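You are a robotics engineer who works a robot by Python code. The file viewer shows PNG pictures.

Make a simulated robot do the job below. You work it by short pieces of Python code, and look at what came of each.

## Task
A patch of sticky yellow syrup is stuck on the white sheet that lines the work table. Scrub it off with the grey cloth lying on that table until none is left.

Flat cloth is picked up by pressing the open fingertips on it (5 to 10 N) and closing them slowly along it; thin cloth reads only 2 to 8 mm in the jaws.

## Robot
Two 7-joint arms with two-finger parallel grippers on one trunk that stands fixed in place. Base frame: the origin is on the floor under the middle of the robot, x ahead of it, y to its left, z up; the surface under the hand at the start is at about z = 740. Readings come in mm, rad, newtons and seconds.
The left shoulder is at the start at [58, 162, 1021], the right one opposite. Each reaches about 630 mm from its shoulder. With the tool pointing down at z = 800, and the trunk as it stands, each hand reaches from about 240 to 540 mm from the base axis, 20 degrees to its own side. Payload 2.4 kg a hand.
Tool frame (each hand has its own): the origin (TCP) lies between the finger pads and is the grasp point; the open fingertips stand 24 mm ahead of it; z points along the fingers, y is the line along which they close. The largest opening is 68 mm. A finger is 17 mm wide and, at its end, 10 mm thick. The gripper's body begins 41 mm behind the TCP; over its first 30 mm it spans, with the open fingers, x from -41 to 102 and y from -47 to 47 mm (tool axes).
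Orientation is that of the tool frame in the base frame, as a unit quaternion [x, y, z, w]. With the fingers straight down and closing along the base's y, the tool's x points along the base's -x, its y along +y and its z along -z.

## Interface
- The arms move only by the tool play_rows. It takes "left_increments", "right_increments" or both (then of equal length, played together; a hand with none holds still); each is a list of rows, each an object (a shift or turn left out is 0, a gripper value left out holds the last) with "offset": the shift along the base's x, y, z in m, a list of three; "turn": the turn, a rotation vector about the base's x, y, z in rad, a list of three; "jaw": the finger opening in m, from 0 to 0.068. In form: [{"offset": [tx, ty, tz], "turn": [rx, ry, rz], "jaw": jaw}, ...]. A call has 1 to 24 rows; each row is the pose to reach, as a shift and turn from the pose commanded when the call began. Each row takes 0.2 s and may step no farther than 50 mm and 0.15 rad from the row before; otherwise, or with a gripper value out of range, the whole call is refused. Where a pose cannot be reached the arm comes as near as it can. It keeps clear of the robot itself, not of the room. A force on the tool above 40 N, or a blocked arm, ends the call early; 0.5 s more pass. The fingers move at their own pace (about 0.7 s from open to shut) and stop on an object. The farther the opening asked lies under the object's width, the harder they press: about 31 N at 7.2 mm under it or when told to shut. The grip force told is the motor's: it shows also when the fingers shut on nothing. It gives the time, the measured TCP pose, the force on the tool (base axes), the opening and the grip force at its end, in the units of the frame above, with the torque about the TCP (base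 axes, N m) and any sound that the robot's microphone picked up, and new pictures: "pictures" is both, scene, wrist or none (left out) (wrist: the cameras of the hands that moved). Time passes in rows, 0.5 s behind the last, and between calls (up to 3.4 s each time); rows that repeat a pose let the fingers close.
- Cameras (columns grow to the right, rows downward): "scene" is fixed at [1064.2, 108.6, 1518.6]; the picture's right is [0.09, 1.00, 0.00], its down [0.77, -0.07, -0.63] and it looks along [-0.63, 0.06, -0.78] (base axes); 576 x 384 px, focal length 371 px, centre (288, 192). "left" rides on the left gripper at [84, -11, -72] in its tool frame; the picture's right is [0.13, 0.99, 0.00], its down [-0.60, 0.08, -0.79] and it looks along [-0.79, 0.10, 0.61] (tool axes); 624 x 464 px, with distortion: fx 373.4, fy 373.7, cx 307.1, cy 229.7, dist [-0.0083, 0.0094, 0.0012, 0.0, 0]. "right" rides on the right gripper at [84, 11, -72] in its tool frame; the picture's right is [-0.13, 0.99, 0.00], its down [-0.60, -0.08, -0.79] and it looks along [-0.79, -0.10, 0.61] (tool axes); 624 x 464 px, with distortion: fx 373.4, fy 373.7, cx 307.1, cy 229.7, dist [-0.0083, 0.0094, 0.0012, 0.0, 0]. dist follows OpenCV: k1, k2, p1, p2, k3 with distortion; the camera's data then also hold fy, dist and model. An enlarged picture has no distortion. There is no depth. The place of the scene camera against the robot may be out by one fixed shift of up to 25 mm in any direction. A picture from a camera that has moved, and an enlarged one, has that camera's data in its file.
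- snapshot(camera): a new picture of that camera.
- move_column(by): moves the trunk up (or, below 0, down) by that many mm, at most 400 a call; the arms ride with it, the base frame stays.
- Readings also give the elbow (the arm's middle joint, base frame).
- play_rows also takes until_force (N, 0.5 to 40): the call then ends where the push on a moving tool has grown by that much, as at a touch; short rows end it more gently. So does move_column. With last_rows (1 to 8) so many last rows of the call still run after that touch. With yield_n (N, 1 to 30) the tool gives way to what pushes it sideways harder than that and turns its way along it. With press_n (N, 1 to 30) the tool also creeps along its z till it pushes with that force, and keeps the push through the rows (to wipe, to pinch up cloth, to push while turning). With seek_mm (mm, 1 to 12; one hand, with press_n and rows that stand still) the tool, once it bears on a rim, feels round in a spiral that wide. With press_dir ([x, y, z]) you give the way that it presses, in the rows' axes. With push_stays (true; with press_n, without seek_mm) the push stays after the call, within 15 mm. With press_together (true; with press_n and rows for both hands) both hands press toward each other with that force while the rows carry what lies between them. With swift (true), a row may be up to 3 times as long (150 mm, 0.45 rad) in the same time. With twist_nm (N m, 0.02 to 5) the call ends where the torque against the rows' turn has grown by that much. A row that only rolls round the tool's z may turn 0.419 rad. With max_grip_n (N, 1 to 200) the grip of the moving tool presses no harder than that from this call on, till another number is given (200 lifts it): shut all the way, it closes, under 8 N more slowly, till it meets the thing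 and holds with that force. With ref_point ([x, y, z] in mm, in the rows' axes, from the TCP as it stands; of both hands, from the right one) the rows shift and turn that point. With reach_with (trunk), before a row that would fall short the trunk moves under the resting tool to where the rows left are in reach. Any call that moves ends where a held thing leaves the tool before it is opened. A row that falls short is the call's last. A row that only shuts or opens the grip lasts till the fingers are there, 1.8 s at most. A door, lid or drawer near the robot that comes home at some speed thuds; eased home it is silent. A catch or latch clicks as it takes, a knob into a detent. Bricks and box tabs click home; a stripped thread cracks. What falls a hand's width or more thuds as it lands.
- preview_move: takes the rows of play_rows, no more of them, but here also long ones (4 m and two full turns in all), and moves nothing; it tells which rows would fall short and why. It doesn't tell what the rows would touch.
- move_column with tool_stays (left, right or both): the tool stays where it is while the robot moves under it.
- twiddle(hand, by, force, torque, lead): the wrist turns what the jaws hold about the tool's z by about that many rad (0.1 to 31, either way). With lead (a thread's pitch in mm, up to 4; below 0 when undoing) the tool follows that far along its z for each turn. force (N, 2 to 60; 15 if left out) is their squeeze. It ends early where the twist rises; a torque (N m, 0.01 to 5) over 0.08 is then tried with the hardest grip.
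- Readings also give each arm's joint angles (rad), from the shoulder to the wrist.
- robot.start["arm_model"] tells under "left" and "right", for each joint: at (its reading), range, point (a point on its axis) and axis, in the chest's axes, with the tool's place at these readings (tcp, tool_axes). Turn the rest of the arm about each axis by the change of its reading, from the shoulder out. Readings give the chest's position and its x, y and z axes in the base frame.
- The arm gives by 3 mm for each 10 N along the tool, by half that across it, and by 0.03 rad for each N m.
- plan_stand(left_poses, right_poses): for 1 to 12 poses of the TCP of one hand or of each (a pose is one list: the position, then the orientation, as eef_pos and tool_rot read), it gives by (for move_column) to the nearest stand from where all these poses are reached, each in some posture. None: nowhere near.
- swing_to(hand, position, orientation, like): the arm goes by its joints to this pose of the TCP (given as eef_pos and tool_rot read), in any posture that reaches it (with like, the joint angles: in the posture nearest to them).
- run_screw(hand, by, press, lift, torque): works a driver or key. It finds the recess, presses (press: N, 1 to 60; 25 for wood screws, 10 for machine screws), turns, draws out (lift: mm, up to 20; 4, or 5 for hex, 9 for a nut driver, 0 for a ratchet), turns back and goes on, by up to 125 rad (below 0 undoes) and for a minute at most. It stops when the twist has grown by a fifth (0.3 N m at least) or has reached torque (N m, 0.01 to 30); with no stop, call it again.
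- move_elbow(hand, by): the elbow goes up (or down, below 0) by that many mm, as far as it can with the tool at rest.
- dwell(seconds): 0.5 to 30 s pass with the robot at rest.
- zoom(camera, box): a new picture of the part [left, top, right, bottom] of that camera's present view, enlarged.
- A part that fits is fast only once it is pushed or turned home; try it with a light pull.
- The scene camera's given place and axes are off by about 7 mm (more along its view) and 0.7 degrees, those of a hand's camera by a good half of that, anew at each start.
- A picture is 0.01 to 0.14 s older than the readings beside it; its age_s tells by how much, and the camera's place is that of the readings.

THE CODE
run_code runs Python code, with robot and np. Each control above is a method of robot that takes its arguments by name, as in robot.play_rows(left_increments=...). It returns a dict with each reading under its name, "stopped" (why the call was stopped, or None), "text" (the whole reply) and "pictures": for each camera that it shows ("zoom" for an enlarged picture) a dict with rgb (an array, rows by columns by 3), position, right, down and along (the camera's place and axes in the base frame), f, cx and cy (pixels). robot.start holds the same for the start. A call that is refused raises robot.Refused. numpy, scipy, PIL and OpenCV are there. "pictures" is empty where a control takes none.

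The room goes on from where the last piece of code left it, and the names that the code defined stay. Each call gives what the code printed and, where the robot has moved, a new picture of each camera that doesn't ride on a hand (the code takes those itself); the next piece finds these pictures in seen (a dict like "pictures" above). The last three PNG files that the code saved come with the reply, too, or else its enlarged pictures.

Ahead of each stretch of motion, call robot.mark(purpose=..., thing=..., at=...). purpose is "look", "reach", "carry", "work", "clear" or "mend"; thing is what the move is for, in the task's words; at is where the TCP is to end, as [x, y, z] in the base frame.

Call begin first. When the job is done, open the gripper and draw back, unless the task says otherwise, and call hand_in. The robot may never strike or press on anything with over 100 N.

Request:
begin()

```text
The code runs in /workdir/runs/start0.
t: 0.0
left_eef_pos: [250.8, 271.2, 995.3]
left_tool_rot: [0.0, 1.0, -0.001, -0.001]
left_wrist_force: [-0.8, -0.2, -0.3]
left_moment: [-0.01, 0.01, 0.01]
left_finger_gap: 68.0
left_gripper_force: 0.0
left_joint angles: [0.456, 2.077, 0.084, 2.183, 2.197, -1.597, 0.567]
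left_elbow: [46.7, 368.5, 1142.9]
right_eef_pos: [377.8, 4.7, 932.7]
right_tool_rot: [0.0, 1.0, 0.0, 0.0]
right_wrist_force: [-0.1, -0.6, -0.2]
right_moment: [0.0, -0.02, -0.02]
right_finger_gap: 68.0
right_gripper_force: 0.1
right_joint angles: [1.864, 0.264, -1.421, 1.562, -1.443, 1.754, -1.822]
right_elbow: [294.4, -201.2, 1053.6]
trunk travel left (down, up): [-236.0, 613.0]
chest position: [44.0, 2.0, 1023.1]
chest axes: [[0.9869, -0.0003, -0.1612], [0.0, 1.0, -0.0017], [0.1612, 0.0017, 0.9869]]
at 0 s; pictures: scene
```

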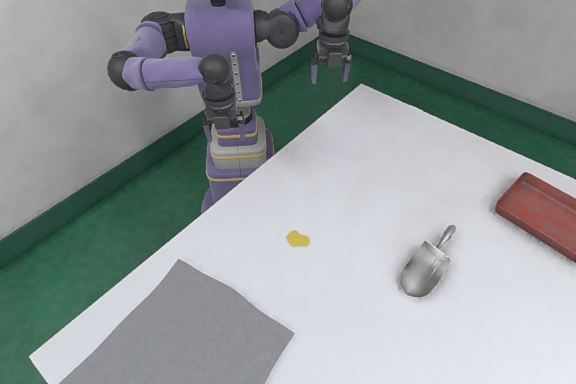

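```python
from PIL import Image
print(robot.start.keys())
s=robot.snapshot(camera="scene")
P=s['pictures']['scene']
print({k:v for k,v in P.items() if k!='rgb'})
def ray(P,u,v):
    d=np.array(P['along'])+np.array(P['right'])*(u-P['cx'])/P['f']+np.array(P['down'])*(v-P['cy'])/P.get('fy',P['f'])
    return np.array(P['position']),d
def hit(P,u,v,z=740):
    o,d=ray(P,u,v); return o+d*(z-o[2])/d[2]
for n,p in dict(syrup=(298,239),c1=(179,260),c2=(294,333),c3=(60,383),c4=(266,383),mid=(235,291),t1=(362,84),t2=(29,356),scoop=(420,275),scooph=(450,230),box=(497,210)).items():
    print(n,hit(P,*p).round())
Image.fromarray(P['rgb']).resize((1152,768),Image.LANCZOS).save('scene.png')
r=robot.snapshot(camera="right");R=r['pictures']['right'];Image.fromarray(R['rgb']).save('r.png')
print({k:v for k,v in R.items() if k!='rgb'})
l=robot.snapshot(camera="left");L=l['pictures']['left'];Image.fromarray(L['rgb']).save('l.png')
```

```text
dict_keys(['stopped', 'text', 't', 'left_eef_pos', 'left_tool_rot', 'left_wrist_force', 'left_moment', 'left_finger_gap', 'left_gripper_force', 'left_joint angles', 'left_elbow', 'right_eef_pos', 'right_tool_rot', 'right_wrist_force', 'right_moment', 'right_finger_gap', 'right_gripper_force', 'right_joint angles', 'right_elbow', 'trunk travel left (down, up)', 'chest position', 'chest axes', 'pictures', 'arm_model'])
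{'position': array([1064.2,  108.6, 1518.6]), 'right': array([0.0944, 0.9955, 0.    ]), 'down': array([ 0.7745, -0.0734, -0.6283]), 'along': array([-0.6255,  0.0593, -0.778 ]), 'f': 371.1, 'cx': 288.0, 'cy': 192.0, 'age_s': 0.032}
syrup [588. 178. 740.]
c1 [ 618. -106.  740.]
c2 [812. 145. 740.]
c3 [ 863. -309.  740.]
c4 [900.  82. 740.]
mid [708.  24. 740.]
t1 [-24. 474. 740.]
t2 [ 807. -384.  740.]
scoop [709. 445. 740.]
scooph [597. 558. 740.]
box [549. 702. 740.]
{'position': array([ 293.4,   16.1, 1003.3]), 'right': array([ 1.289e-01,  9.917e-01, -2.000e-04]), 'down': array([ 0.6049, -0.0784,  0.7925]), 'along': array([ 0.7858, -0.1023, -0.6099]), 'f': 373.4, 'cx': 307.1, 'cy': 229.7, 'fy': 373.7, 'dist': array([-0.0083,  0.0094,  0.0012,  0.    ,  0.    ]), 'model': 'radial', 'age_s': 0.018}
at 0 s; pictures: scene.png, r.png, l.png
```

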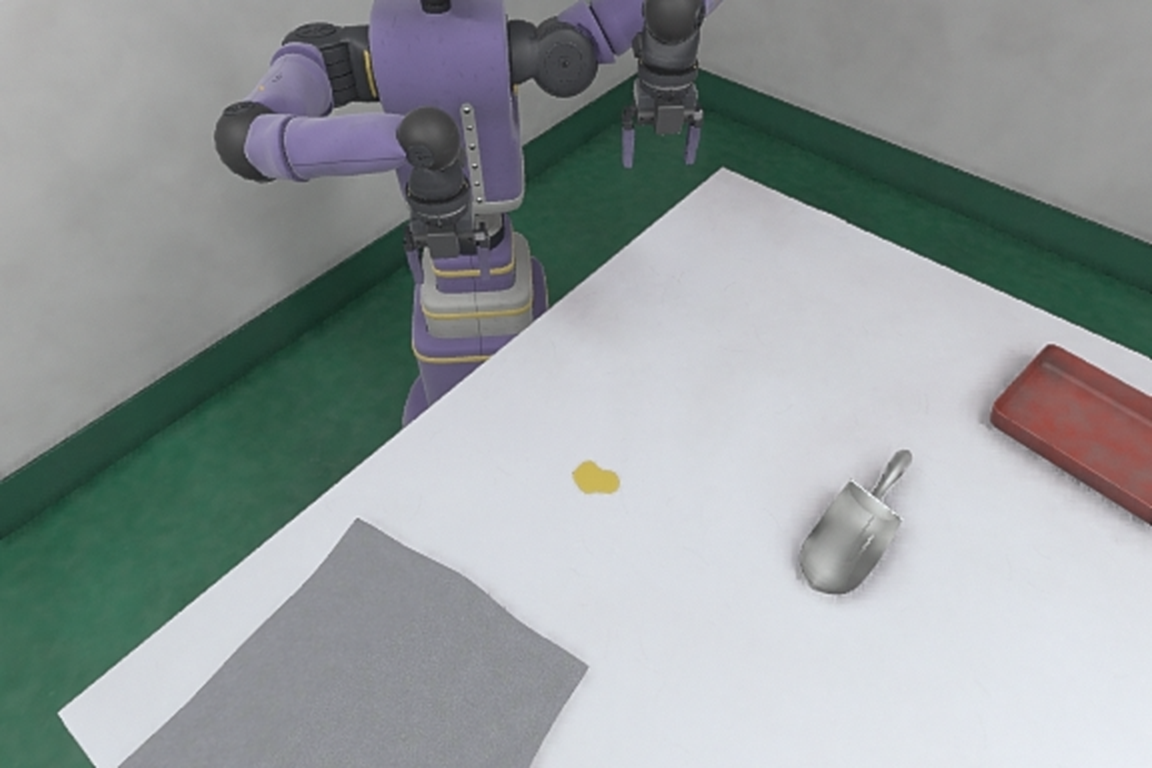

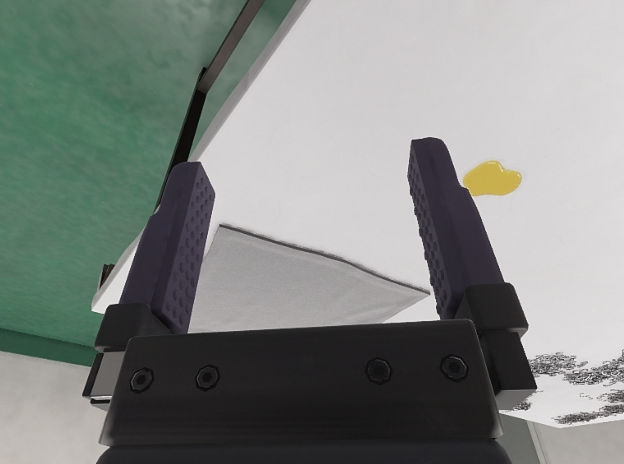

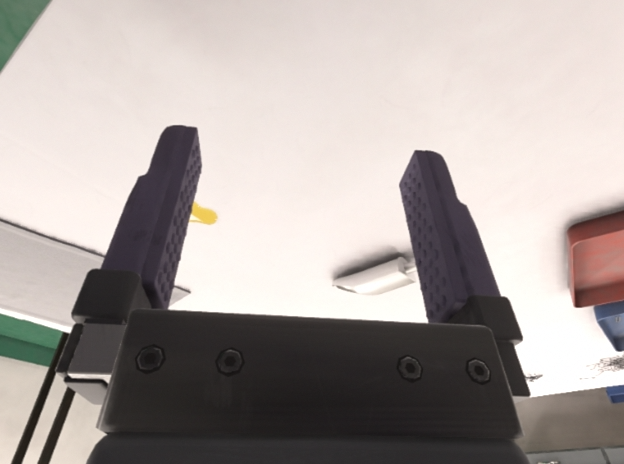

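```python
def tri(*obs):
    A=np.zeros((3,3));b=np.zeros(3)
    for P_,u,v in obs:
        o,d=ray(P_,u,v);d=d/np.linalg.norm(d);M=np.eye(3)-np.outer(d,d);A+=M;b+=M@o
    return np.linalg.solve(A,b)
print('syrup',tri((P,298,239),(R,492,179)),hit(R,492,179))
print('c1',tri((P,179,260),(R,219,225)),hit(R,219,225))
print('c2',tri((P,294,333),(R,430,293),(L,190,291)),hit(R,430,293),hit(L,190,291))
z=robot.zoom(camera="scene",box=[40,230,310,384]);Image.fromarray(z['pictures']['zoom']['rgb']).save('z1.png')
z=robot.zoom(camera="scene",box=[250,207,346,271]);Z0=z['pictures']['zoom'];Image.fromarray(Z0['rgb']).save('z2.png')
z=robot.zoom(camera="right",box=[180,190,440,350]);Image.fromarray(z['pictures']['zoom']['rgb']).save('z3.png')
print(robot.start['arm_model'])
q=[0,1,0,0]
for p in [[588,178,765],[650,-90,765],[680,-80,765],[720,-80,765],[760,-80,765]]:
    for h in ['left','right']:
        try: print(h,p,robot.plan_stand(**{h+'_poses':[p+q]})['text'])
        except Exception as e: print(e)
```

```text
syrup [584.5607632  173.70136425 731.12222771] [575.06408079 162.66584631 740.        ]
c1 [ 613.02272224 -117.4505666   736.19356432] [ 611.05729453 -126.33384733  740.        ]
c2 [809.70741837 135.08370255 737.88527103] [808.50734114 132.78564098 740.        ] [801.29556421 128.19807866 740.        ]
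{'left': {'at': [0.45536, 2.07764, 0.08343, 2.18358, 2.19667, -1.59698, 0.56636], 'range': [[-1.15192, 2.96706], [-0.40143, 2.56563], [-2.56563, 2.56563], [0.03491, 2.51327], [-2.86234, 2.86234], [-2.00713, 2.00713], [-3.00197, 3.00197]], 'point': [[15.2, 99.3, -0.1], [15.1, 160.5, 0.1], [-0.3, 223.2, 31.4], [-13.9, 368.3, 117.8], [52.9, 348.6, 146.4], [177.3, 268.1, 171.0], [186.4, 268.2, 116.8]], 'axis': [[0.0003, -1.0, -0.0017], [0.896, -0.0005, 0.444], [0.2158, -0.8735, -0.4365], [0.4613, 0.4851, -0.7428], [-0.8281, 0.5359, -0.1643], [-0.5283, -0.8442, -0.0908], [-0.1656, -0.0024, 0.9862]], 'slides': [False, False, False, False, False, False, False], 'tcp': [204.8, 268.5, 7.3], 'tool_axes': [[-0.9862, -0.0007, -0.1656], [-0.0011, 1.0, 0.0023], [0.1656, 0.0024, -0.9862]]}, 'right': {'at': [1.86314, 0.26407, -1.42122, 1.5612, -1.44356, 1.75371, -1.82282], 'range': [[-1.15192, 2.96706], [-0.40143, 2.56563], [-2.56563, 2.56563], [0.03491, 2.51327], [-2.86234, 2.86234], [-2.00713, 2.00713], [-3.00197, 3.00197]], 'point': [[15.2, -102.9, -0.4], [15.2, -164.0, -0.5], [81.5, -182.8, 19.7], [241.4, -201.5, 72.7], [280.5, -141.3, 95.8], [312.2, 1.5, 129.2], [321.3, 1.7, 74.9]], 'axis': [[0.0003, -1.0, -0.0017], [0.2927, 0.0017, -0.9562], [0.9231, -0.2613, 0.2821], [-0.3266, -0.1455, 0.9339], [0.2117, 0.9517, 0.2223], [-0.9551, 0.2497, -0.1592], [0.1651, 0.0026, -0.9863]], 'slides': [False, False, False, False, False, False, False], 'tcp': [339.7, 2.0, -34.6], 'tool_axes': [[-0.9863, 0.0003, -0.1651], [-0.0001, 1.0, 0.0026], [0.1651, 0.0026, -0.9863]]}}
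left [588, 178, 765] by: None
right [588, 178, 765] by: None
left [650, -90, 765] by: None
right [650, -90, 765] by: None
left [680, -80, 765] by: None
right [680, -80, 765] by: None
left [720, -80, 765] by: None
right [720, -80, 765] by: None
left [760, -80, 765] by: None
right [760, -80, 765] by: None
at 0 s; pictures: scene, z1.png, z2.png, z3.png
```

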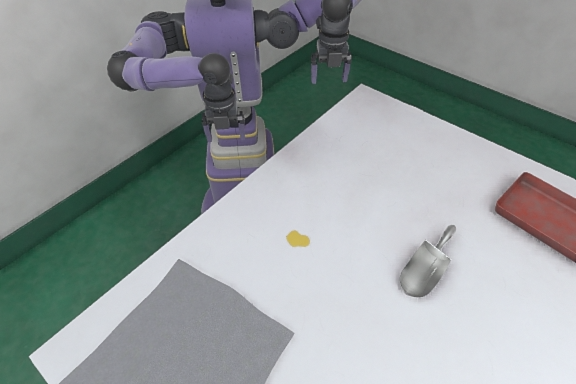

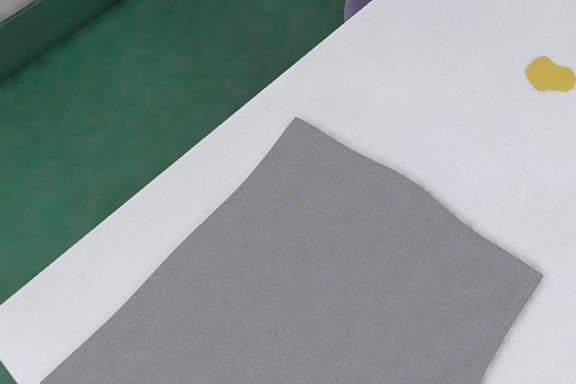

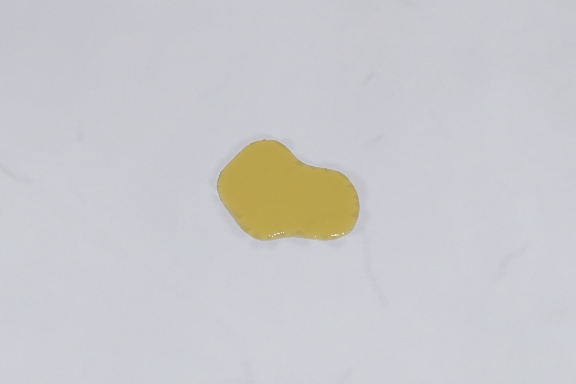

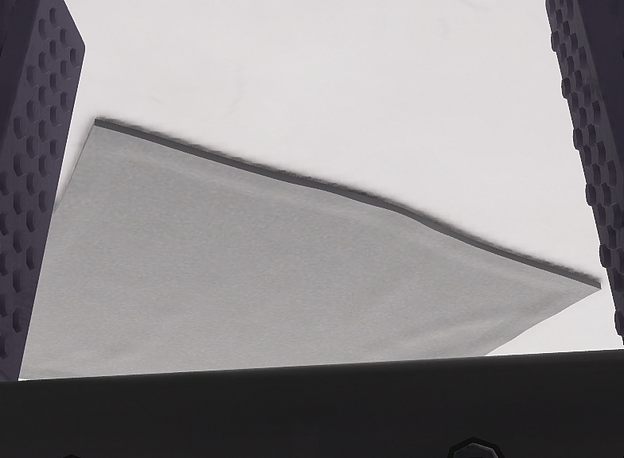

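```python
from scipy.spatial.transform import Rotation as Ro
R0=Ro.from_quat([0,1,0,0])
def ori(tilt,az,roll=0):
    # fingers lean outward by tilt toward azimuth az (deg); roll about tool z
    return Ro.from_euler('z',az,degrees=True)*Ro.from_euler('y',-tilt,degrees=True)*R0*Ro.from_euler('z',roll,degrees=True)
print(ori(30,0).as_matrix().round(2))
sh={'left':np.array([58,162]),'right':np.array([58,-162])}
import time
for h,p in [('right',[585,172,760]),('left',[585,172,760]),('right',[620,-115,760]),('right',[650,-110,760]),('right',[680,-110,760]),('right',[710,-110,760]),('left',[650,-110,760])]:
    d=np.array(p[:2])-sh[h];az=np.degrees(np.arctan2(d[1],d[0]))
    out=[]
    for t in [10,20,30,40,50,60,70]:
        o=[]
        for roll in [0,180]:
            o.append(robot.plan_stand(**{h+'_poses':[p+list(ori(t,az,roll).as_quat())]}).get('by'))
        out.append((t,o))
    print(h,p,round(az),out)
```

```text
[[-0.87  0.    0.5 ]
 [ 0.    1.    0.  ]
 [-0.5   0.   -0.87]]
right [585, 172, 760] 32 [(10, [None, None]), (20, [None, None]), (30, [None, None]), (40, [None, None]), (50, [None, None]), (60, [None, None]), (70, [-200.0, -200.0])]
left [585, 172, 760] 1 [(10, [None, None]), (20, [-200.0, -200.0]), (30, [-200.0, -200.0]), (40, [-200.0, -200.0]), (50, [-200.0, -200.0]), (60, [-100.0, -100.0]), (70, [-100.0, -100.0])]
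right [620, -115, 760] 5 [(10, [None, None]), (20, [None, None]), (30, [None, None]), (40, [-200.0, -200.0]), (50, [-200.0, -200.0]), (60, [-200.0, -200.0]), (70, [-200.0, -200.0])]
right [650, -110, 760] 5 [(10, [None, None]), (20, [None, None]), (30, [None, None]), (40, [None, None]), (50, [-200.0, -200.0]), (60, [-200.0, -200.0]), (70, [-200.0, -200.0])]
right [680, -110, 760] 5 [(10, [None, None]), (20, [None, None]), (30, [None, None]), (40, [None, None]), (50, [None, None]), (60, [-200.0, -200.0]), (70, [-200.0, -200.0])]
right [710, -110, 760] 5 [(10, [None, None]), (20, [None, None]), (30, [None, None]), (40, [None, None]), (50, [None, None]), (60, [None, None]), (70, [None, None])]
left [650, -110, 760] -25 [(10, [None, None]), (20, [None, None]), (30, [None, None]), (40, [None, None]), (50, [None, None]), (60, [None, None]), (70, [None, None])]
at 0 s; pictures: scene
```

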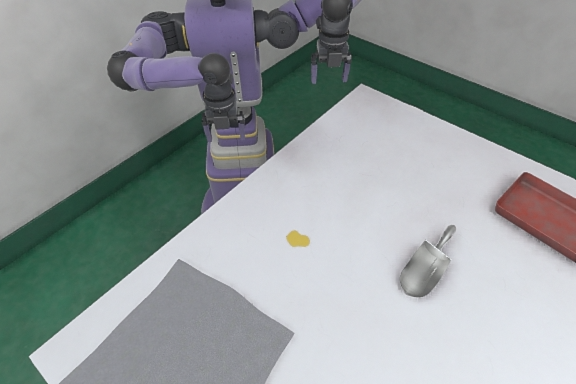

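```python
def maxx(h,y,z,t,roll=0,lo=400,hi=900):
    best=None
    for i in range(7):
        m=(lo+hi)/2
        b=robot.plan_stand(**{h+'_poses':[[m,y,z]+list(ori(t,0,roll).as_quat())]}).get('by')
        if b is None: hi=m
        else: lo=m;best=b
    return round(lo),best
t0=time.time()
for t in [0,20,30,40,50,60]:
    print(t,maxx('right',-140,755,t),time.time()-t0)
for z in [650,800,900,1020,1200]:
    print('z',z,maxx('right',-162,z,90))
def rv(a,b): return (b*a.inv()).as_rotvec().tolist()
r=robot.preview_move(right_increments=[dict(offset=[.27,-.11,-.17],turn=rv(R0,ori(45,5)))])
print(r['text'])
```

```text
0 (529, -200.0) 3.2692818641662598
20 (588, -200.0) 8.111704587936401
30 (615, -200.0) 11.277560472488403
40 (642, -200.0) 16.06740689277649
50 (666, -200.0) 19.341623306274414
60 (685, -200.0) 22.076104879379272
z 650 (673, -200.0)
z 800 (709, -200.0)
z 900 (701, -200.0)
z 1020 (670, -100.0)
z 1200 (638, 100.0)
right hand would fall short: row 1 (row 1: the arm is stretched; short by 44.0 mm and 0.105 rad; the last pose is in reach with the trunk moved by -100.0 mm; with reach_with the robot looks for a place from which the rows are in reach)
at 0 s; pictures: scene
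```

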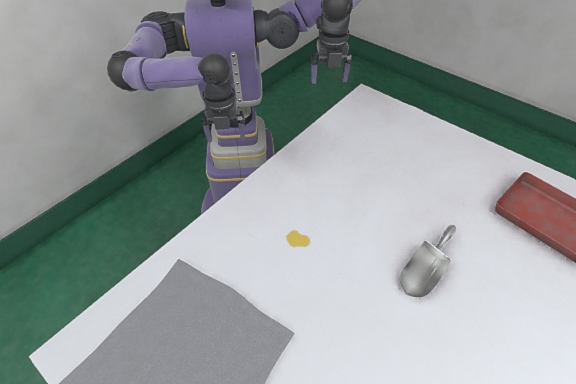

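```python
state=dict(robot.start)
def upd(r,show=True):
    for k,v in r.items():
        if k not in('pictures',): state[k]=v
    if show: print(r['text'])
    return r
def pose(h): return np.array(state[h+'_eef_pos'],float),Ro.from_quat(state[h+'_tool_rot'])
def rows_from(h,poses,base=None):
    p0,r0=base if base is not None else pose(h)
    out=[];pp,rp=p0,r0;ms=0;mr=0
    for e in poses:
        p,r=np.array(e[0],float),e[1]
        d=dict(offset=((p-p0)/1000).tolist(),turn=rv(r0,r))
        if len(e)>2 and e[2] is not None: d['jaw']=float(e[2])
        ms=max(ms,np.linalg.norm(p-pp));mr=max(mr,(r*rp.inv()).magnitude());pp,rp=p,r
        out.append(d)
    print('rows',len(out),'max step',round(ms,1),round(mr,3))
    return out
def trap(n,k=2):
    w=np.ones(n)
    for i in range(k): w[i]=w[-1-i]=(i+1)/(k+1)
    return np.cumsum(w)/w.sum()
p0,r0=pose('right');pre=np.array([590,-116,840.])
poses=[(p0+(pre-p0)*s_,ori(47*s_,6*s_,180*s_)) for s_ in trap(24,2)]
print(ori(0,0,90).as_matrix().round(2))
rowsA=rows_from('right',poses)
print(robot.preview_move(right_increments=rowsA)['text'])
# syrup outline
import cv2
def ymask(rgb):
    a=rgb.astype(int); return ((a[...,0]+a[...,1])/2-a[...,2])>25
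m=ymask(Z0['rgb']);vs,us=np.nonzero(m)
pts=np.array([hit(Z0,u,v,735) for u,v in zip(us[::5],vs[::5])]);print(pts.mean(0),pts.min(0),pts.max(0))
m=ymask(R['rgb']);m[:150]=0;m[210:]=0;m[:,:440]=0;vs,us=np.nonzero(m)
pts=np.array([hit(R,u,v,735) for u,v in zip(us,vs)]);print(pts.mean(0),pts.min(0),pts.max(0))
```

```text
[[-0.  1.  0.]
 [ 1.  0.  0.]
 [ 0.  0. -1.]]
rows 24 max step 11.9 0.144
every row is in reach
[585.80175347 177.77977192 735.        ] [558.0171874  149.97014784 735.        ] [608.31678575 206.90253372 735.        ]
[581.09895554 164.71882056 735.        ] [553.7754688  135.65870121 735.        ] [606.44709755 195.14666651 735.        ]
at 0 s; pictures: scene
```

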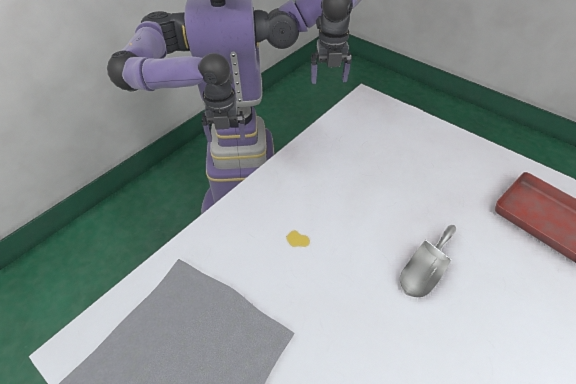

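```python
robot.mark(purpose="reach",thing="grey cloth",at=pre.tolist())
r=upd(robot.play_rows(right_increments=rowsA,pictures="wrist"))
R1=r['pictures']['right'];Image.fromarray(R1['rgb']).save('r.png')
```

```text
t: 5.3
left_eef_pos: [250.8, 271.0, 995.0]
left_tool_rot: [0.0, 1.0, -0.001, -0.002]
left_wrist_force: [0.1, -0.2, 0.4]
left_moment: [0.02, -0.02, 0.02]
left_finger_gap: 68.0
left_gripper_force: 0.1
left_joint angles: [0.461, 2.073, 0.079, 2.183, 2.196, -1.599, 0.565]
left_elbow: [44.9, 370.5, 1140.0]
right_eef_pos: [588.5, -116.4, 839.3]
right_tool_rot: [0.916, 0.048, 0.398, -0.021]
right_wrist_force: [-0.1, -0.3, 0.1]
right_moment: [0.0, -0.02, 0.05]
right_finger_gap: 68.0
right_gripper_force: 0.0
right_joint angles: [1.398, 0.461, -1.25, 1.176, -2.412, 0.93, 0.719]
right_elbow: [275.6, -241.5, 957.0]
right joints allow a turn about the tool's z of: [2.793, -4.189]
trunk travel left (down, up): [-236.0, 613.0]
chest position: [43.7, 2.9, 1022.9]
chest axes: [[0.9869, -0.0002, -0.1616], [0.0, 1.0, -0.001], [0.1616, 0.001, 0.9869]]
at 5 s; pictures: scene, r.png
```

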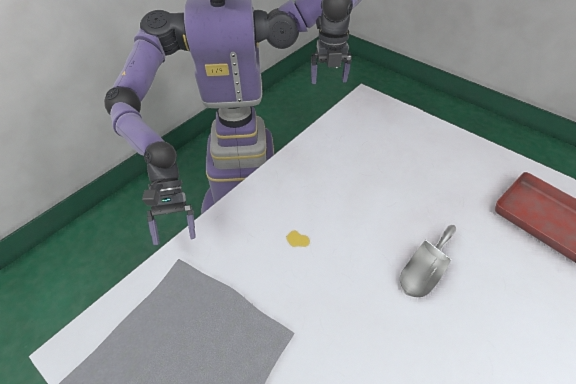

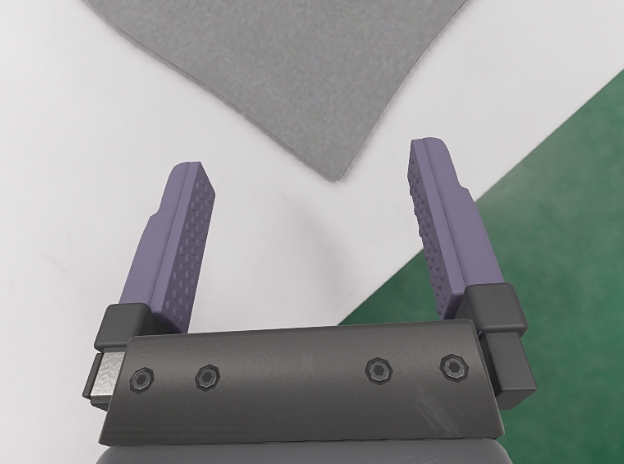

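```python
A=tri((R1,338,180),(R,220,226));print('corner',A, tri((R1,338,180),(P,179,260)))
for uv in [(338,180),(290,152),(240,110),(130,46),(82,0),(355,150),(390,98),(430,42),(468,0)]:
    print(uv,hit(R1,*uv,z=741).round(1))
print('table edge',hit(R1,340,322,737),hit(R1,623,70,737))
```

```text
corner [ 602.93622153 -122.43970291  747.89194816] [ 601.95554923 -118.96080859  707.98276457]
(338, 180) [ 602.7 -123.3  741. ]
(290, 152) [617.9 -96.3 741. ]
(240, 110) [640.8 -67.9 741. ]
(130, 46) [676.3  -4.6 741. ]
(82, 0) [701.7  23.  741. ]
(355, 150) [ 619.1 -132.2  741. ]
(390, 98) [ 646.5 -150.   741. ]
(430, 42) [ 674.7 -169.5  741. ]
(468, 0) [ 694.9 -187.6  741. ]
table edge [ 520.42143829 -126.25133474  737.        ] [ 660.34493935 -267.43572093  737.        ]
at 5 s; pictures: none, as the robot has not moved
```

```python
robot.mark(purpose="reach",thing="grey cloth",at=pre.tolist())
r=upd(robot.move_column(by=-200,tool_stays="right"))
r=robot.snapshot(camera="right");R2=r['pictures']['right'];Image.fromarray(R2['rgb']).save('r.png')
r=robot.snapshot(camera="left");L2=r['pictures']['left'];Image.fromarray(L2['rgb']).save('l.png')
```

```text
t: 8.9
left_eef_pos: [252.0, 272.2, 795.3]
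left_tool_rot: [-0.001, 1.0, -0.001, -0.001]
left_wrist_force: [-0.3, -0.1, -0.9]
left_moment: [0.02, 0.01, 0.0]
left_finger_gap: 68.0
left_gripper_force: 0.0
left_joint angles: [1.04, 2.025, -0.14, 2.325, 2.238, -1.724, 0.616]
left_elbow: [54.7, 378.6, 911.5]
right_eef_pos: [589.4, -115.4, 839.8]
right_tool_rot: [0.916, 0.048, 0.398, -0.021]
right_wrist_force: [0.5, 0.4, -0.4]
right_moment: [0.0, 0.03, 0.01]
right_finger_gap: 68.0
right_gripper_force: 0.1
right_joint angles: [1.984, 0.513, -1.068, 1.391, -2.155, 1.464, 0.649]
right_elbow: [320.3, -258.1, 846.6]
trunk travel left (down, up): [-36.0, 813.0]
chest position: [88.2, 1.2, 823.6]
chest axes: [[0.9377, -0.0004, -0.3474], [0.0, 1.0, -0.001], [0.3474, 0.001, 0.9377]]
at 9 s; pictures: scene, r.png, l.png
```

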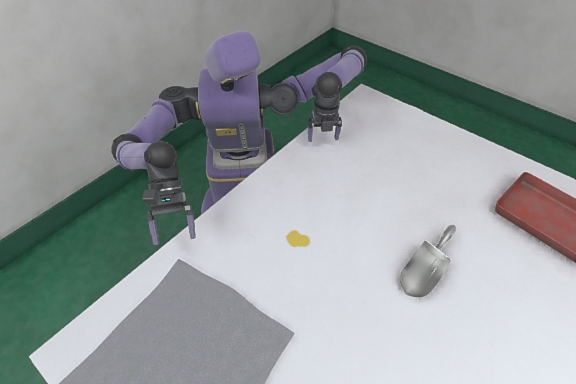

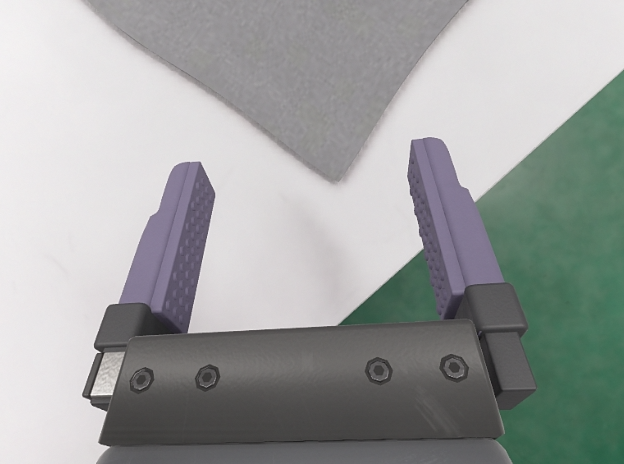

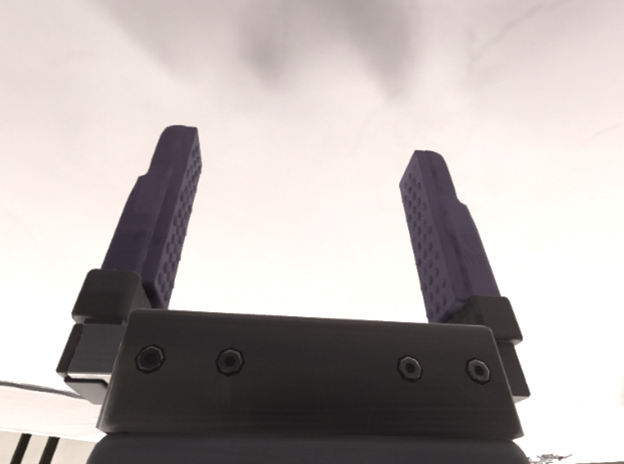

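```python
def pv(h,p,o):
    p0,r0=pose(h)
    return robot.preview_move(**{h+'_increments':[dict(offset=((np.array(p)-p0)/1000).tolist(),turn=rv(r0,o))]})['text']
for t,x in [(35,640),(38,645),(40,648),(42,650),(45,655),(45,665)]:
    print(t,x,pv('right',[x,-109,764],ori(t,6,180))[:150])
for t,x in [(15,585),(20,600),(22,605),(25,610),(25,620),(28,620)]:
    print('L',t,x,pv('left',[x,170,766],ori(t,0,0))[:150])
for t,p in [(42,[500,170,790]),(42,[480,200,790]),(42,[520,160,790]),(42,[450,220,790])]:
    print('R',t,p,pv('right',p,ori(t,40,180))[:150])
    print('R az10',t,p,pv('right',p,ori(t,10,180))[:150])
```

```text
35 640 every row is in reach
38 645 every row is in reach
40 648 every row is in reach
42 650 every row is in reach
45 655 every row is in reach
45 665 every row is in reach
L 15 585 left hand would fall short: row 1 (row 1: joint 2 at its end (1 is at the shoulder); short by 42.0 mm and 0.035 rad; another posture of the arm reache
L 20 600 left hand would fall short: row 1 (row 1: joint 2 at its end (1 is at the shoulder); short by 44.0 mm and 0.035 rad; another posture of the arm reache
L 22 605 left hand would fall short: row 1 (row 1: joint 2 at its end (1 is at the shoulder); short by 43.0 mm and 0.035 rad; another posture of the arm reache
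L 25 610 left hand would fall short: row 1 (row 1: joint 2 at its end (1 is at the shoulder); short by 41.0 mm and 0.052 rad; another posture of the arm reache
L 25 620 left hand would fall short: row 1 (row 1: joint 2 at its end (1 is at the shoulder); short by 51.0 mm and 0.052 rad; another posture of the arm reache
L 28 620 left hand would fall short: row 1 (row 1: joint 2 at its end (1 is at the shoulder); short by 43.0 mm and 0.052 rad; another posture of the arm reache
R 42 [500, 170, 790] every row is in reach
R az10 42 [500, 170, 790] every row is in reach
R 42 [480, 200, 790] every row is in reach
R az10 42 [480, 200, 790] right hand would fall short: row 1 (row 1: the arm would meet the robot's body; short by 16.0 mm and 0.0 rad; no clear posture reaches the last pose f
R 42 [520, 160, 790] every row is in reach
R az10 42 [520, 160, 790] every row is in reach
R 42 [450, 220, 790] every row is in reach
R az10 42 [450, 220, 790] right hand would fall short: row 1 (row 1: joint 2 at its end (1 is at the shoulder); short by 32.0 mm and 0.017 rad; no clear posture reaches the las
at 9 s; pictures: scene
```

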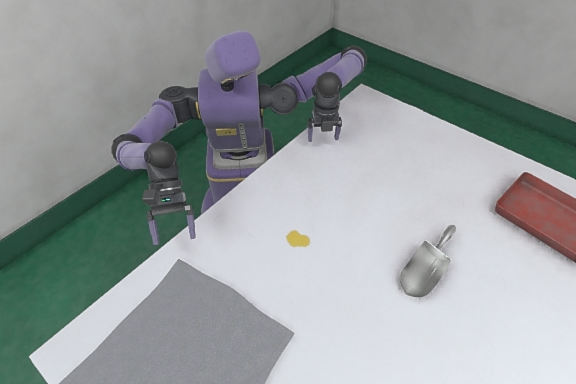

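```python
from scipy.spatial.transform import Slerp
def line(p0,r0,p1,r1,n,k=1,jaw=None):
    sl=Slerp([0,1],Ro.concatenate([r0,r1]))
    return [(np.array(p0)+(np.array(p1)-np.array(p0))*s_,sl(min(s_,1)),jaw) for s_ in trap(n,k)]
og=ori(40,10,180)
robot.mark(purpose="reach",thing="grey cloth",at=[652,-108,767])
p0,r0=pose('right')
rows=rows_from('right',line(p0,r0,[652,-108,783],og,5))
print(robot.preview_move(right_increments=rows)['text'], pv('right',[652,-108,758],og))
r=upd(robot.play_rows(right_increments=rows),False)
print(r['right_eef_pos'],r['right_wrist_force'],r['stopped'])
r=upd(robot.play_rows(right_increments=[dict(offset=[0,0,-0.003*i]) for i in range(1,10)],until_force=3,pictures="wrist"))
R3=r['pictures']['right'];Image.fromarray(R3['rgb']).save('r.png')
```

```text
rows 5 max step 21.2 0.035
every row is in reach every row is in reach
[652.6, -109.5, 781.8] [-0.7, 0.0, -0.3] None
t: 12.3
left_eef_pos: [252.3, 272.1, 794.8]
left_tool_rot: [0.0, 1.0, -0.001, -0.002]
left_wrist_force: [0.3, -0.2, -0.2]
left_moment: [-0.02, 0.0, -0.01]
left_finger_gap: 68.0
left_gripper_force: 0.0
left_joint angles: [1.037, 2.025, -0.138, 2.327, 2.238, -1.723, 0.618]
left_elbow: [60.3, 382.0, 913.8]
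right_eef_pos: [654.3, -108.7, 767.6]
right_tool_rot: [0.936, 0.084, 0.34, -0.029]
right_wrist_force: [0.3, 0.0, 2.7]
right_moment: [0.03, -0.03, 0.0]
right_finger_gap: 68.0
right_gripper_force: 0.0
right_joint angles: [1.946, 0.241, -1.108, 0.731, -2.096, 1.218, 0.264]
right_elbow: [342.2, -198.2, 836.6]
right joints allow a turn about the tool's z of: [2.793, -3.316]
trunk travel left (down, up): [-37.0, 812.0]
chest position: [88.3, 1.4, 823.6]
chest axes: [[0.9376, -0.0005, -0.3476], [0.0, 1.0, -0.0013], [0.3476, 0.0013, 0.9376]]
stopped in row 7 (right hand): the force on the tool changed by as much as was asked; the commanded pose now lies on the row's line, as far along as the tool got
at 12 s; pictures: scene, r.png
```

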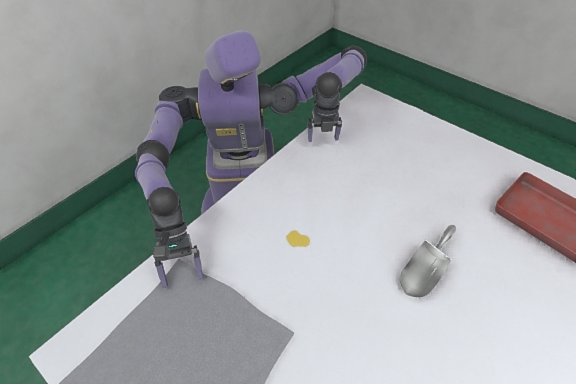

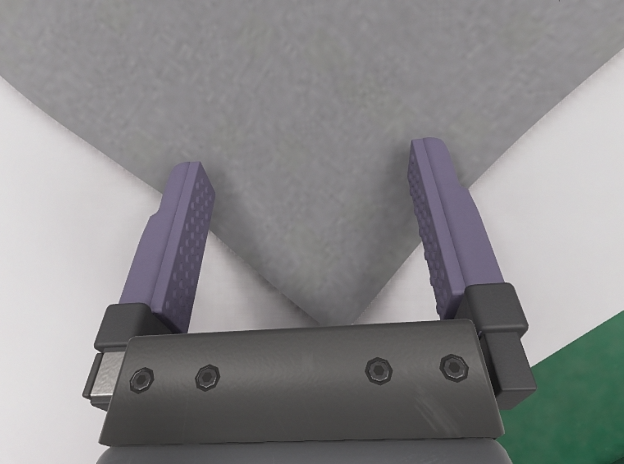

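```python
robot.mark(purpose="reach",thing="grey cloth",at=[654,-109,766])
rows=[dict(jaw=0.068)]*2+[dict(jaw=float(j)) for j in np.linspace(0.062,0,12)]+[dict(jaw=0.0)]*2
r=upd(robot.play_rows(right_increments=rows,press_n=7,press_dir=[0,0,-1],pictures="wrist"))
R3=r['pictures']['right'];Image.fromarray(R3['rgb']).save('r.png')
```

```text
t: 22.7
left_eef_pos: [251.9, 272.3, 794.8]
left_tool_rot: [0.0, 1.0, -0.001, -0.002]
left_wrist_force: [-0.3, -0.5, 0.7]
left_mean force: [-0.04, 0.0, -0.04]
left_moment: [-0.01, -0.02, -0.01]
left_finger_gap: 68.0
left_gripper_force: 0.0
left_joint angles: [1.031, 2.025, -0.136, 2.325, 2.236, -1.723, 0.62]
left_elbow: [60.3, 382.0, 913.8]
right_eef_pos: [652.4, -109.1, 766.6]
right_tool_rot: [0.935, 0.082, 0.343, -0.028]
right_wrist_force: [-0.7, 0.1, 7.3]
right_mean force: [-0.06, 0.31, 6.77]
right_moment: [0.05, -0.08, 0.02]
right_finger_gap: 7.4
right_gripper_force: 10.6
right_joint angles: [1.937, 0.25, -1.112, 0.752, -2.103, 1.211, 0.283]
right_elbow: [340.4, -199.0, 834.6]
right joints allow a turn about the tool's z of: [2.793, -3.316]
trunk travel left (down, up): [-37.0, 812.0]
chest position: [87.7, -0.0, 823.9]
chest axes: [[0.938, -0.0006, -0.3466], [0.0, 1.0, -0.0016], [0.3466, 0.0015, 0.938]]
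at 23 s; pictures: scene, r.png
```

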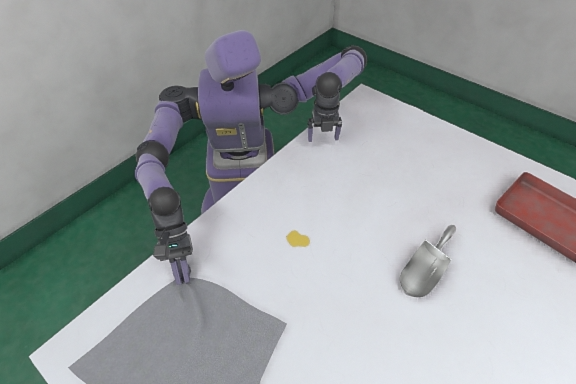

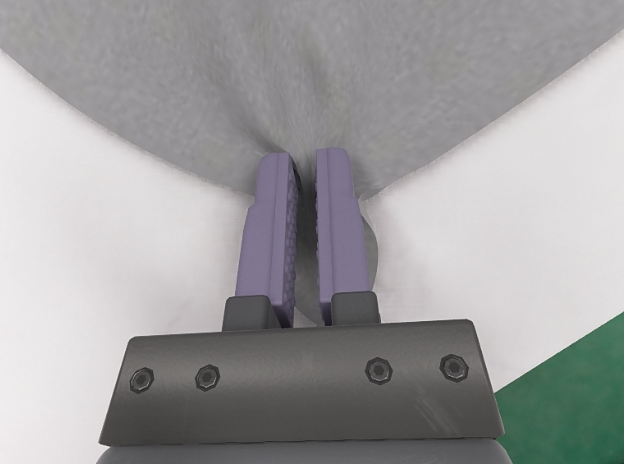

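```python
from scipy.optimize import least_squares
AM=robot.start['arm_model']
def fk(h,q):
    m=AM[h];Rm=np.eye(3);t=np.zeros(3);pts=[]
    for i in range(7):
        p=np.array(m['point'][i]);a=np.array(m['axis'][i]);a=a/np.linalg.norm(a)
        pts.append(Rm@p+t)
        Ri=Ro.from_rotvec(a*(q[i]-m['at'][i])).as_matrix()
        t=Rm@(p-Ri@p)+t;Rm=Rm@Ri
    C=np.array(state['chest axes']).T;c=np.array(state['chest position'])
    return C@(Rm@np.array(m['tcp'])+t)+c, Ro.from_matrix(C@Rm@np.array(m['tool_axes']).T), np.array([C@p+c for p in pts])
for h in ['left','right']:
    a,b,c=fk(h,state[h+'_joint angles']);print(a,b.as_quat(),c.round())
def ik(h,p,o,q0,ez=None):
    rg=np.array(AM[h]['range'])
    def f(q):
        a,b,c=fk(h,q)
        e=[*(a-p),*((b*o.inv()).as_rotvec()*300),*((q-q0)*0.3)]
        if ez is not None: e.append((c[3][2]-ez)*0.03)
        return e
    s=least_squares(f,np.clip(q0,rg[:,0]+.01,rg[:,1]-.01),bounds=(rg[:,0],rg[:,1]))
    a,b,c=fk(h,s.x);return s.x.round(2),np.linalg.norm(a-p).round(1),c[3].round()
for p,t in [([550,110,820],20),([550,110,766],20),([540,160,766],22),([605,160,766],22),([610,160,766],25)]:
    for q0 in [[1.9,.4,-1.3,1,1.5,-1.4,0],[1.9,.4,1.3,1,-1.5,-1.4,0],[-1,2.5,1.3,1,1.5,-1.4,0]]:
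        print(p,t,ik('left',np.array(p),ori(t,0,0),np.array(q0),ez=870))
from scipy.interpolate import CubicSpline
def spline(pts,n,k=2):
    pts=np.array(pts,float);d=np.r_[0,np.cumsum(np.linalg.norm(np.diff(pts,axis=0),axis=1))]
    from scipy.interpolate import PchipInterpolator as PI
    cs=PI(d/d[-1],pts);s_=np.minimum(trap(n,k),1);return cs(s_),s_
p0,r0=pose('right')
pp,ss=spline([p0,[645,-100,782],[590,20,792],[520,125,790],[488,162,774]],20,3)
rowsD=rows_from('right',[(p,ori(40,10+4*s_,180)) for p,s_ in zip(pp,ss)])
print(robot.preview_move(right_increments=rowsD)['text'])
```

```text
[246.13698169 268.91611954 797.54705032] [-1.41894112e-03  9.99998601e-01  2.05754355e-04  8.61354932e-04] [[102.  99. 818.]
 [102. 160. 818.]
 [ 82. 225. 843.]
 [ 58. 377. 914.]
 [125. 355. 941.]
 [246. 269. 964.]
 [246. 269. 909.]]
[ 647.38680126 -112.29941446  769.71072831] [ 0.93449593  0.07998262  0.34564923 -0.02909885] [[ 102. -103.  818.]
 [ 102. -164.  818.]
 [ 171. -182.  820.]
 [ 339. -201.  834.]
 [ 413. -192.  848.]
 [ 541. -131.  896.]
 [ 576. -124.  854.]]
[550, 110, 820] 20 (array([ 2.1 ,  0.34, -1.13,  1.04,  1.23, -1.81,  0.63]), np.float64(0.0), array([330., 217., 871.]))
[550, 110, 820] 20 (array([ 1.89, -0.4 ,  0.56,  1.01, -0.75, -2.01, -0.23]), np.float64(3.1), array([328.,  80., 834.]))
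[550, 110, 820] 20 (array([-0.84,  2.57,  1.57,  1.35,  1.59, -1.54,  0.77]), np.float64(29.4), array([301., 269., 899.]))
[550, 110, 766] 20 (array([ 2.14,  0.46, -1.5 ,  1.21,  1.46, -1.54,  0.75]), np.float64(0.0), array([322., 242., 870.]))
[550, 110, 766] 20 (array([ 1.65, -0.4 ,  0.42,  1.21, -0.63, -2.01, -0.23]), np.float64(0.3), array([324.,  77., 782.]))
[550, 110, 766] 20 (array([-0.96,  2.57,  1.57,  1.39,  1.5 , -1.47,  0.82]), np.float64(19.3), array([310., 269., 873.]))
[540, 160, 766] 22 (array([ 2.17,  0.65, -1.54,  1.37,  1.48, -1.49,  0.72]), np.float64(0.0), array([301., 285., 870.]))
[540, 160, 766] 22 (array([ 1.65, -0.4 ,  0.58,  1.37, -0.77, -1.99, -0.48]), np.float64(0.1), array([325.,  80., 779.]))
[540, 160, 766] 22 (array([-0.97,  2.49,  1.59,  1.37,  1.48, -1.49,  0.72]), np.float64(0.0), array([301., 285., 870.]))
[605, 160, 766] 22 (array([ 2.13,  0.31, -1.53,  0.65,  1.48, -1.44,  0.34]), np.float64(0.0), array([332., 209., 869.]))
[605, 160, 766] 22 (array([ 2.13, -0.31,  1.53,  0.65, -1.48, -1.44, -0.34]), np.float64(0.0), array([332., 112., 869.]))
[605, 160, 766] 22 (array([-1.  ,  2.57,  1.57,  1.12,  1.48, -1.38,  0.55]), np.float64(30.0), array([312., 269., 866.]))
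[610, 160, 766] 25 (array([ 2.14,  0.35, -1.57,  0.72,  1.49, -1.37,  0.38]), np.float64(0.0), array([330., 217., 869.]))
[610, 160, 766] 25 (array([ 2.14, -0.35,  1.57,  0.72, -1.49, -1.37, -0.38]), np.float64(0.0), array([330., 104., 869.]))
[610, 160, 766] 25 (array([-1.01,  2.57,  1.57,  1.13,  1.45, -1.34,  0.56]), np.float64(27.5), array([312., 269., 865.]))
rows 20 max step 21.3 0.006
every row is in reach
at 23 s; pictures: scene
```

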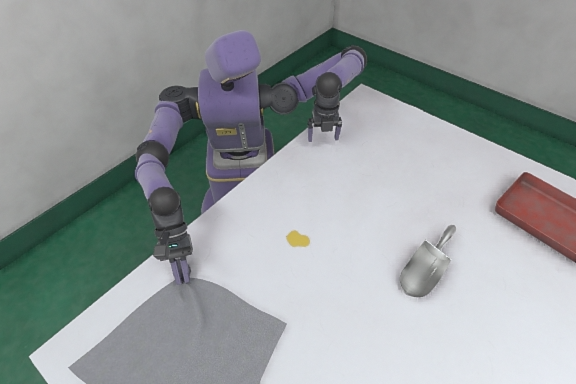

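```python
robot.mark(purpose="carry",thing="grey cloth",at=[488,162,774])
r=upd(robot.play_rows(right_increments=rowsD,pictures="wrist"))
R3=r['pictures']['right'];Image.fromarray(R3['rgb']).save('r.png')
```

```text
t: 27.8
left_eef_pos: [250.6, 272.5, 795.1]
left_tool_rot: [0.0, 1.0, -0.001, -0.002]
left_wrist_force: [-1.0, -0.1, -0.1]
left_moment: [0.0, 0.01, -0.02]
left_finger_gap: 68.0
left_gripper_force: 0.0
left_joint angles: [1.031, 2.026, -0.131, 2.328, 2.239, -1.723, 0.621]
left_elbow: [60.3, 382.0, 913.8]
right_eef_pos: [485.8, 160.9, 773.5]
right_tool_rot: [0.933, 0.113, 0.338, -0.043]
right_wrist_force: [0.4, -0.2, 0.4]
right_moment: [0.05, -0.03, -0.03]
right_finger_gap: 7.5
right_gripper_force: 9.6
right_joint angles: [1.988, -0.265, -1.265, 1.187, -2.265, 1.571, 1.117]
right_elbow: [324.6, -76.6, 841.2]
right joints allow a turn about the tool's z of: [2.094, -4.189]
trunk travel left (down, up): [-37.0, 812.0]
chest position: [88.4, 1.5, 823.8]
chest axes: [[0.9378, -0.0009, -0.3472], [0.0, 1.0, -0.0027], [0.3472, 0.0025, 0.9378]]
at 28 s; pictures: scene, r.png
```

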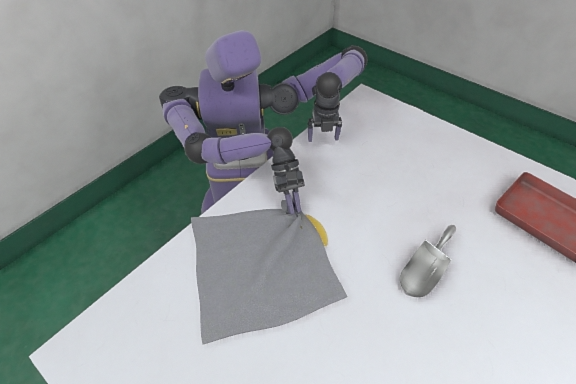

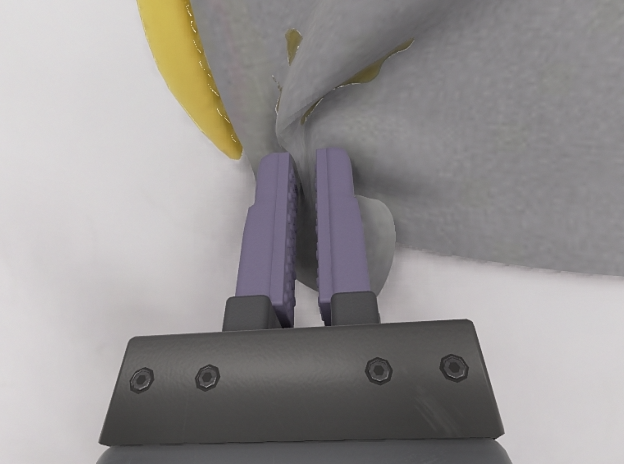

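```python
z=robot.zoom(camera="scene",box=[260,185,368,257]);Z1=z['pictures']['zoom'];Image.fromarray(Z1['rgb']).resize((1152,768),Image.LANCZOS).save('z1.png')
z=robot.zoom(camera="right",box=[120,0,440,240]);ZR=z['pictures']['zoom'];Image.fromarray(ZR['rgb']).save('z2.png')
z=robot.zoom(camera="scene",box=[160,180,415,350]);Z2=z['pictures']['zoom'];Image.fromarray(Z2['rgb']).resize((1152,768),Image.LANCZOS).save('z3.png')
for uv in [(236,158),(200,120),(160,70),(138,0),(188,0),(210,80),(293,40),(360,78),(408,44),(308,115),(400,247),(623,277)]:
    print(uv,hit(R3,*uv,z=741).round())
S=seen['scene']
for uv in [(306,214),(327,240),(326,246),(346,296),(203,343),(191,218)]: print(uv,hit(S,*uv).round())
```

```text
(236, 158) [496. 192. 741.]
(200, 120) [508. 207. 741.]
(160, 70) [524. 223. 741.]
(138, 0) [546. 232. 741.]
(188, 0) [548. 214. 741.]
(210, 80) [522. 204. 741.]
(293, 40) [539. 175. 741.]
(360, 78) [530. 150. 741.]
(408, 44) [543. 136. 741.]
(308, 115) [515. 167. 741.]
(400, 247) [472. 125. 741.]
(623, 277) [474.  42. 741.]
(306, 214) [515. 207. 740.]
(327, 240) [597. 249. 740.]
(326, 246) [614. 243. 740.]
(346, 296) [743. 267. 740.]
(203, 343) [814. -41. 740.]
(191, 218) [500. -87. 740.]
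at 28 s; pictures: z1.png, z2.png, z3.png
```

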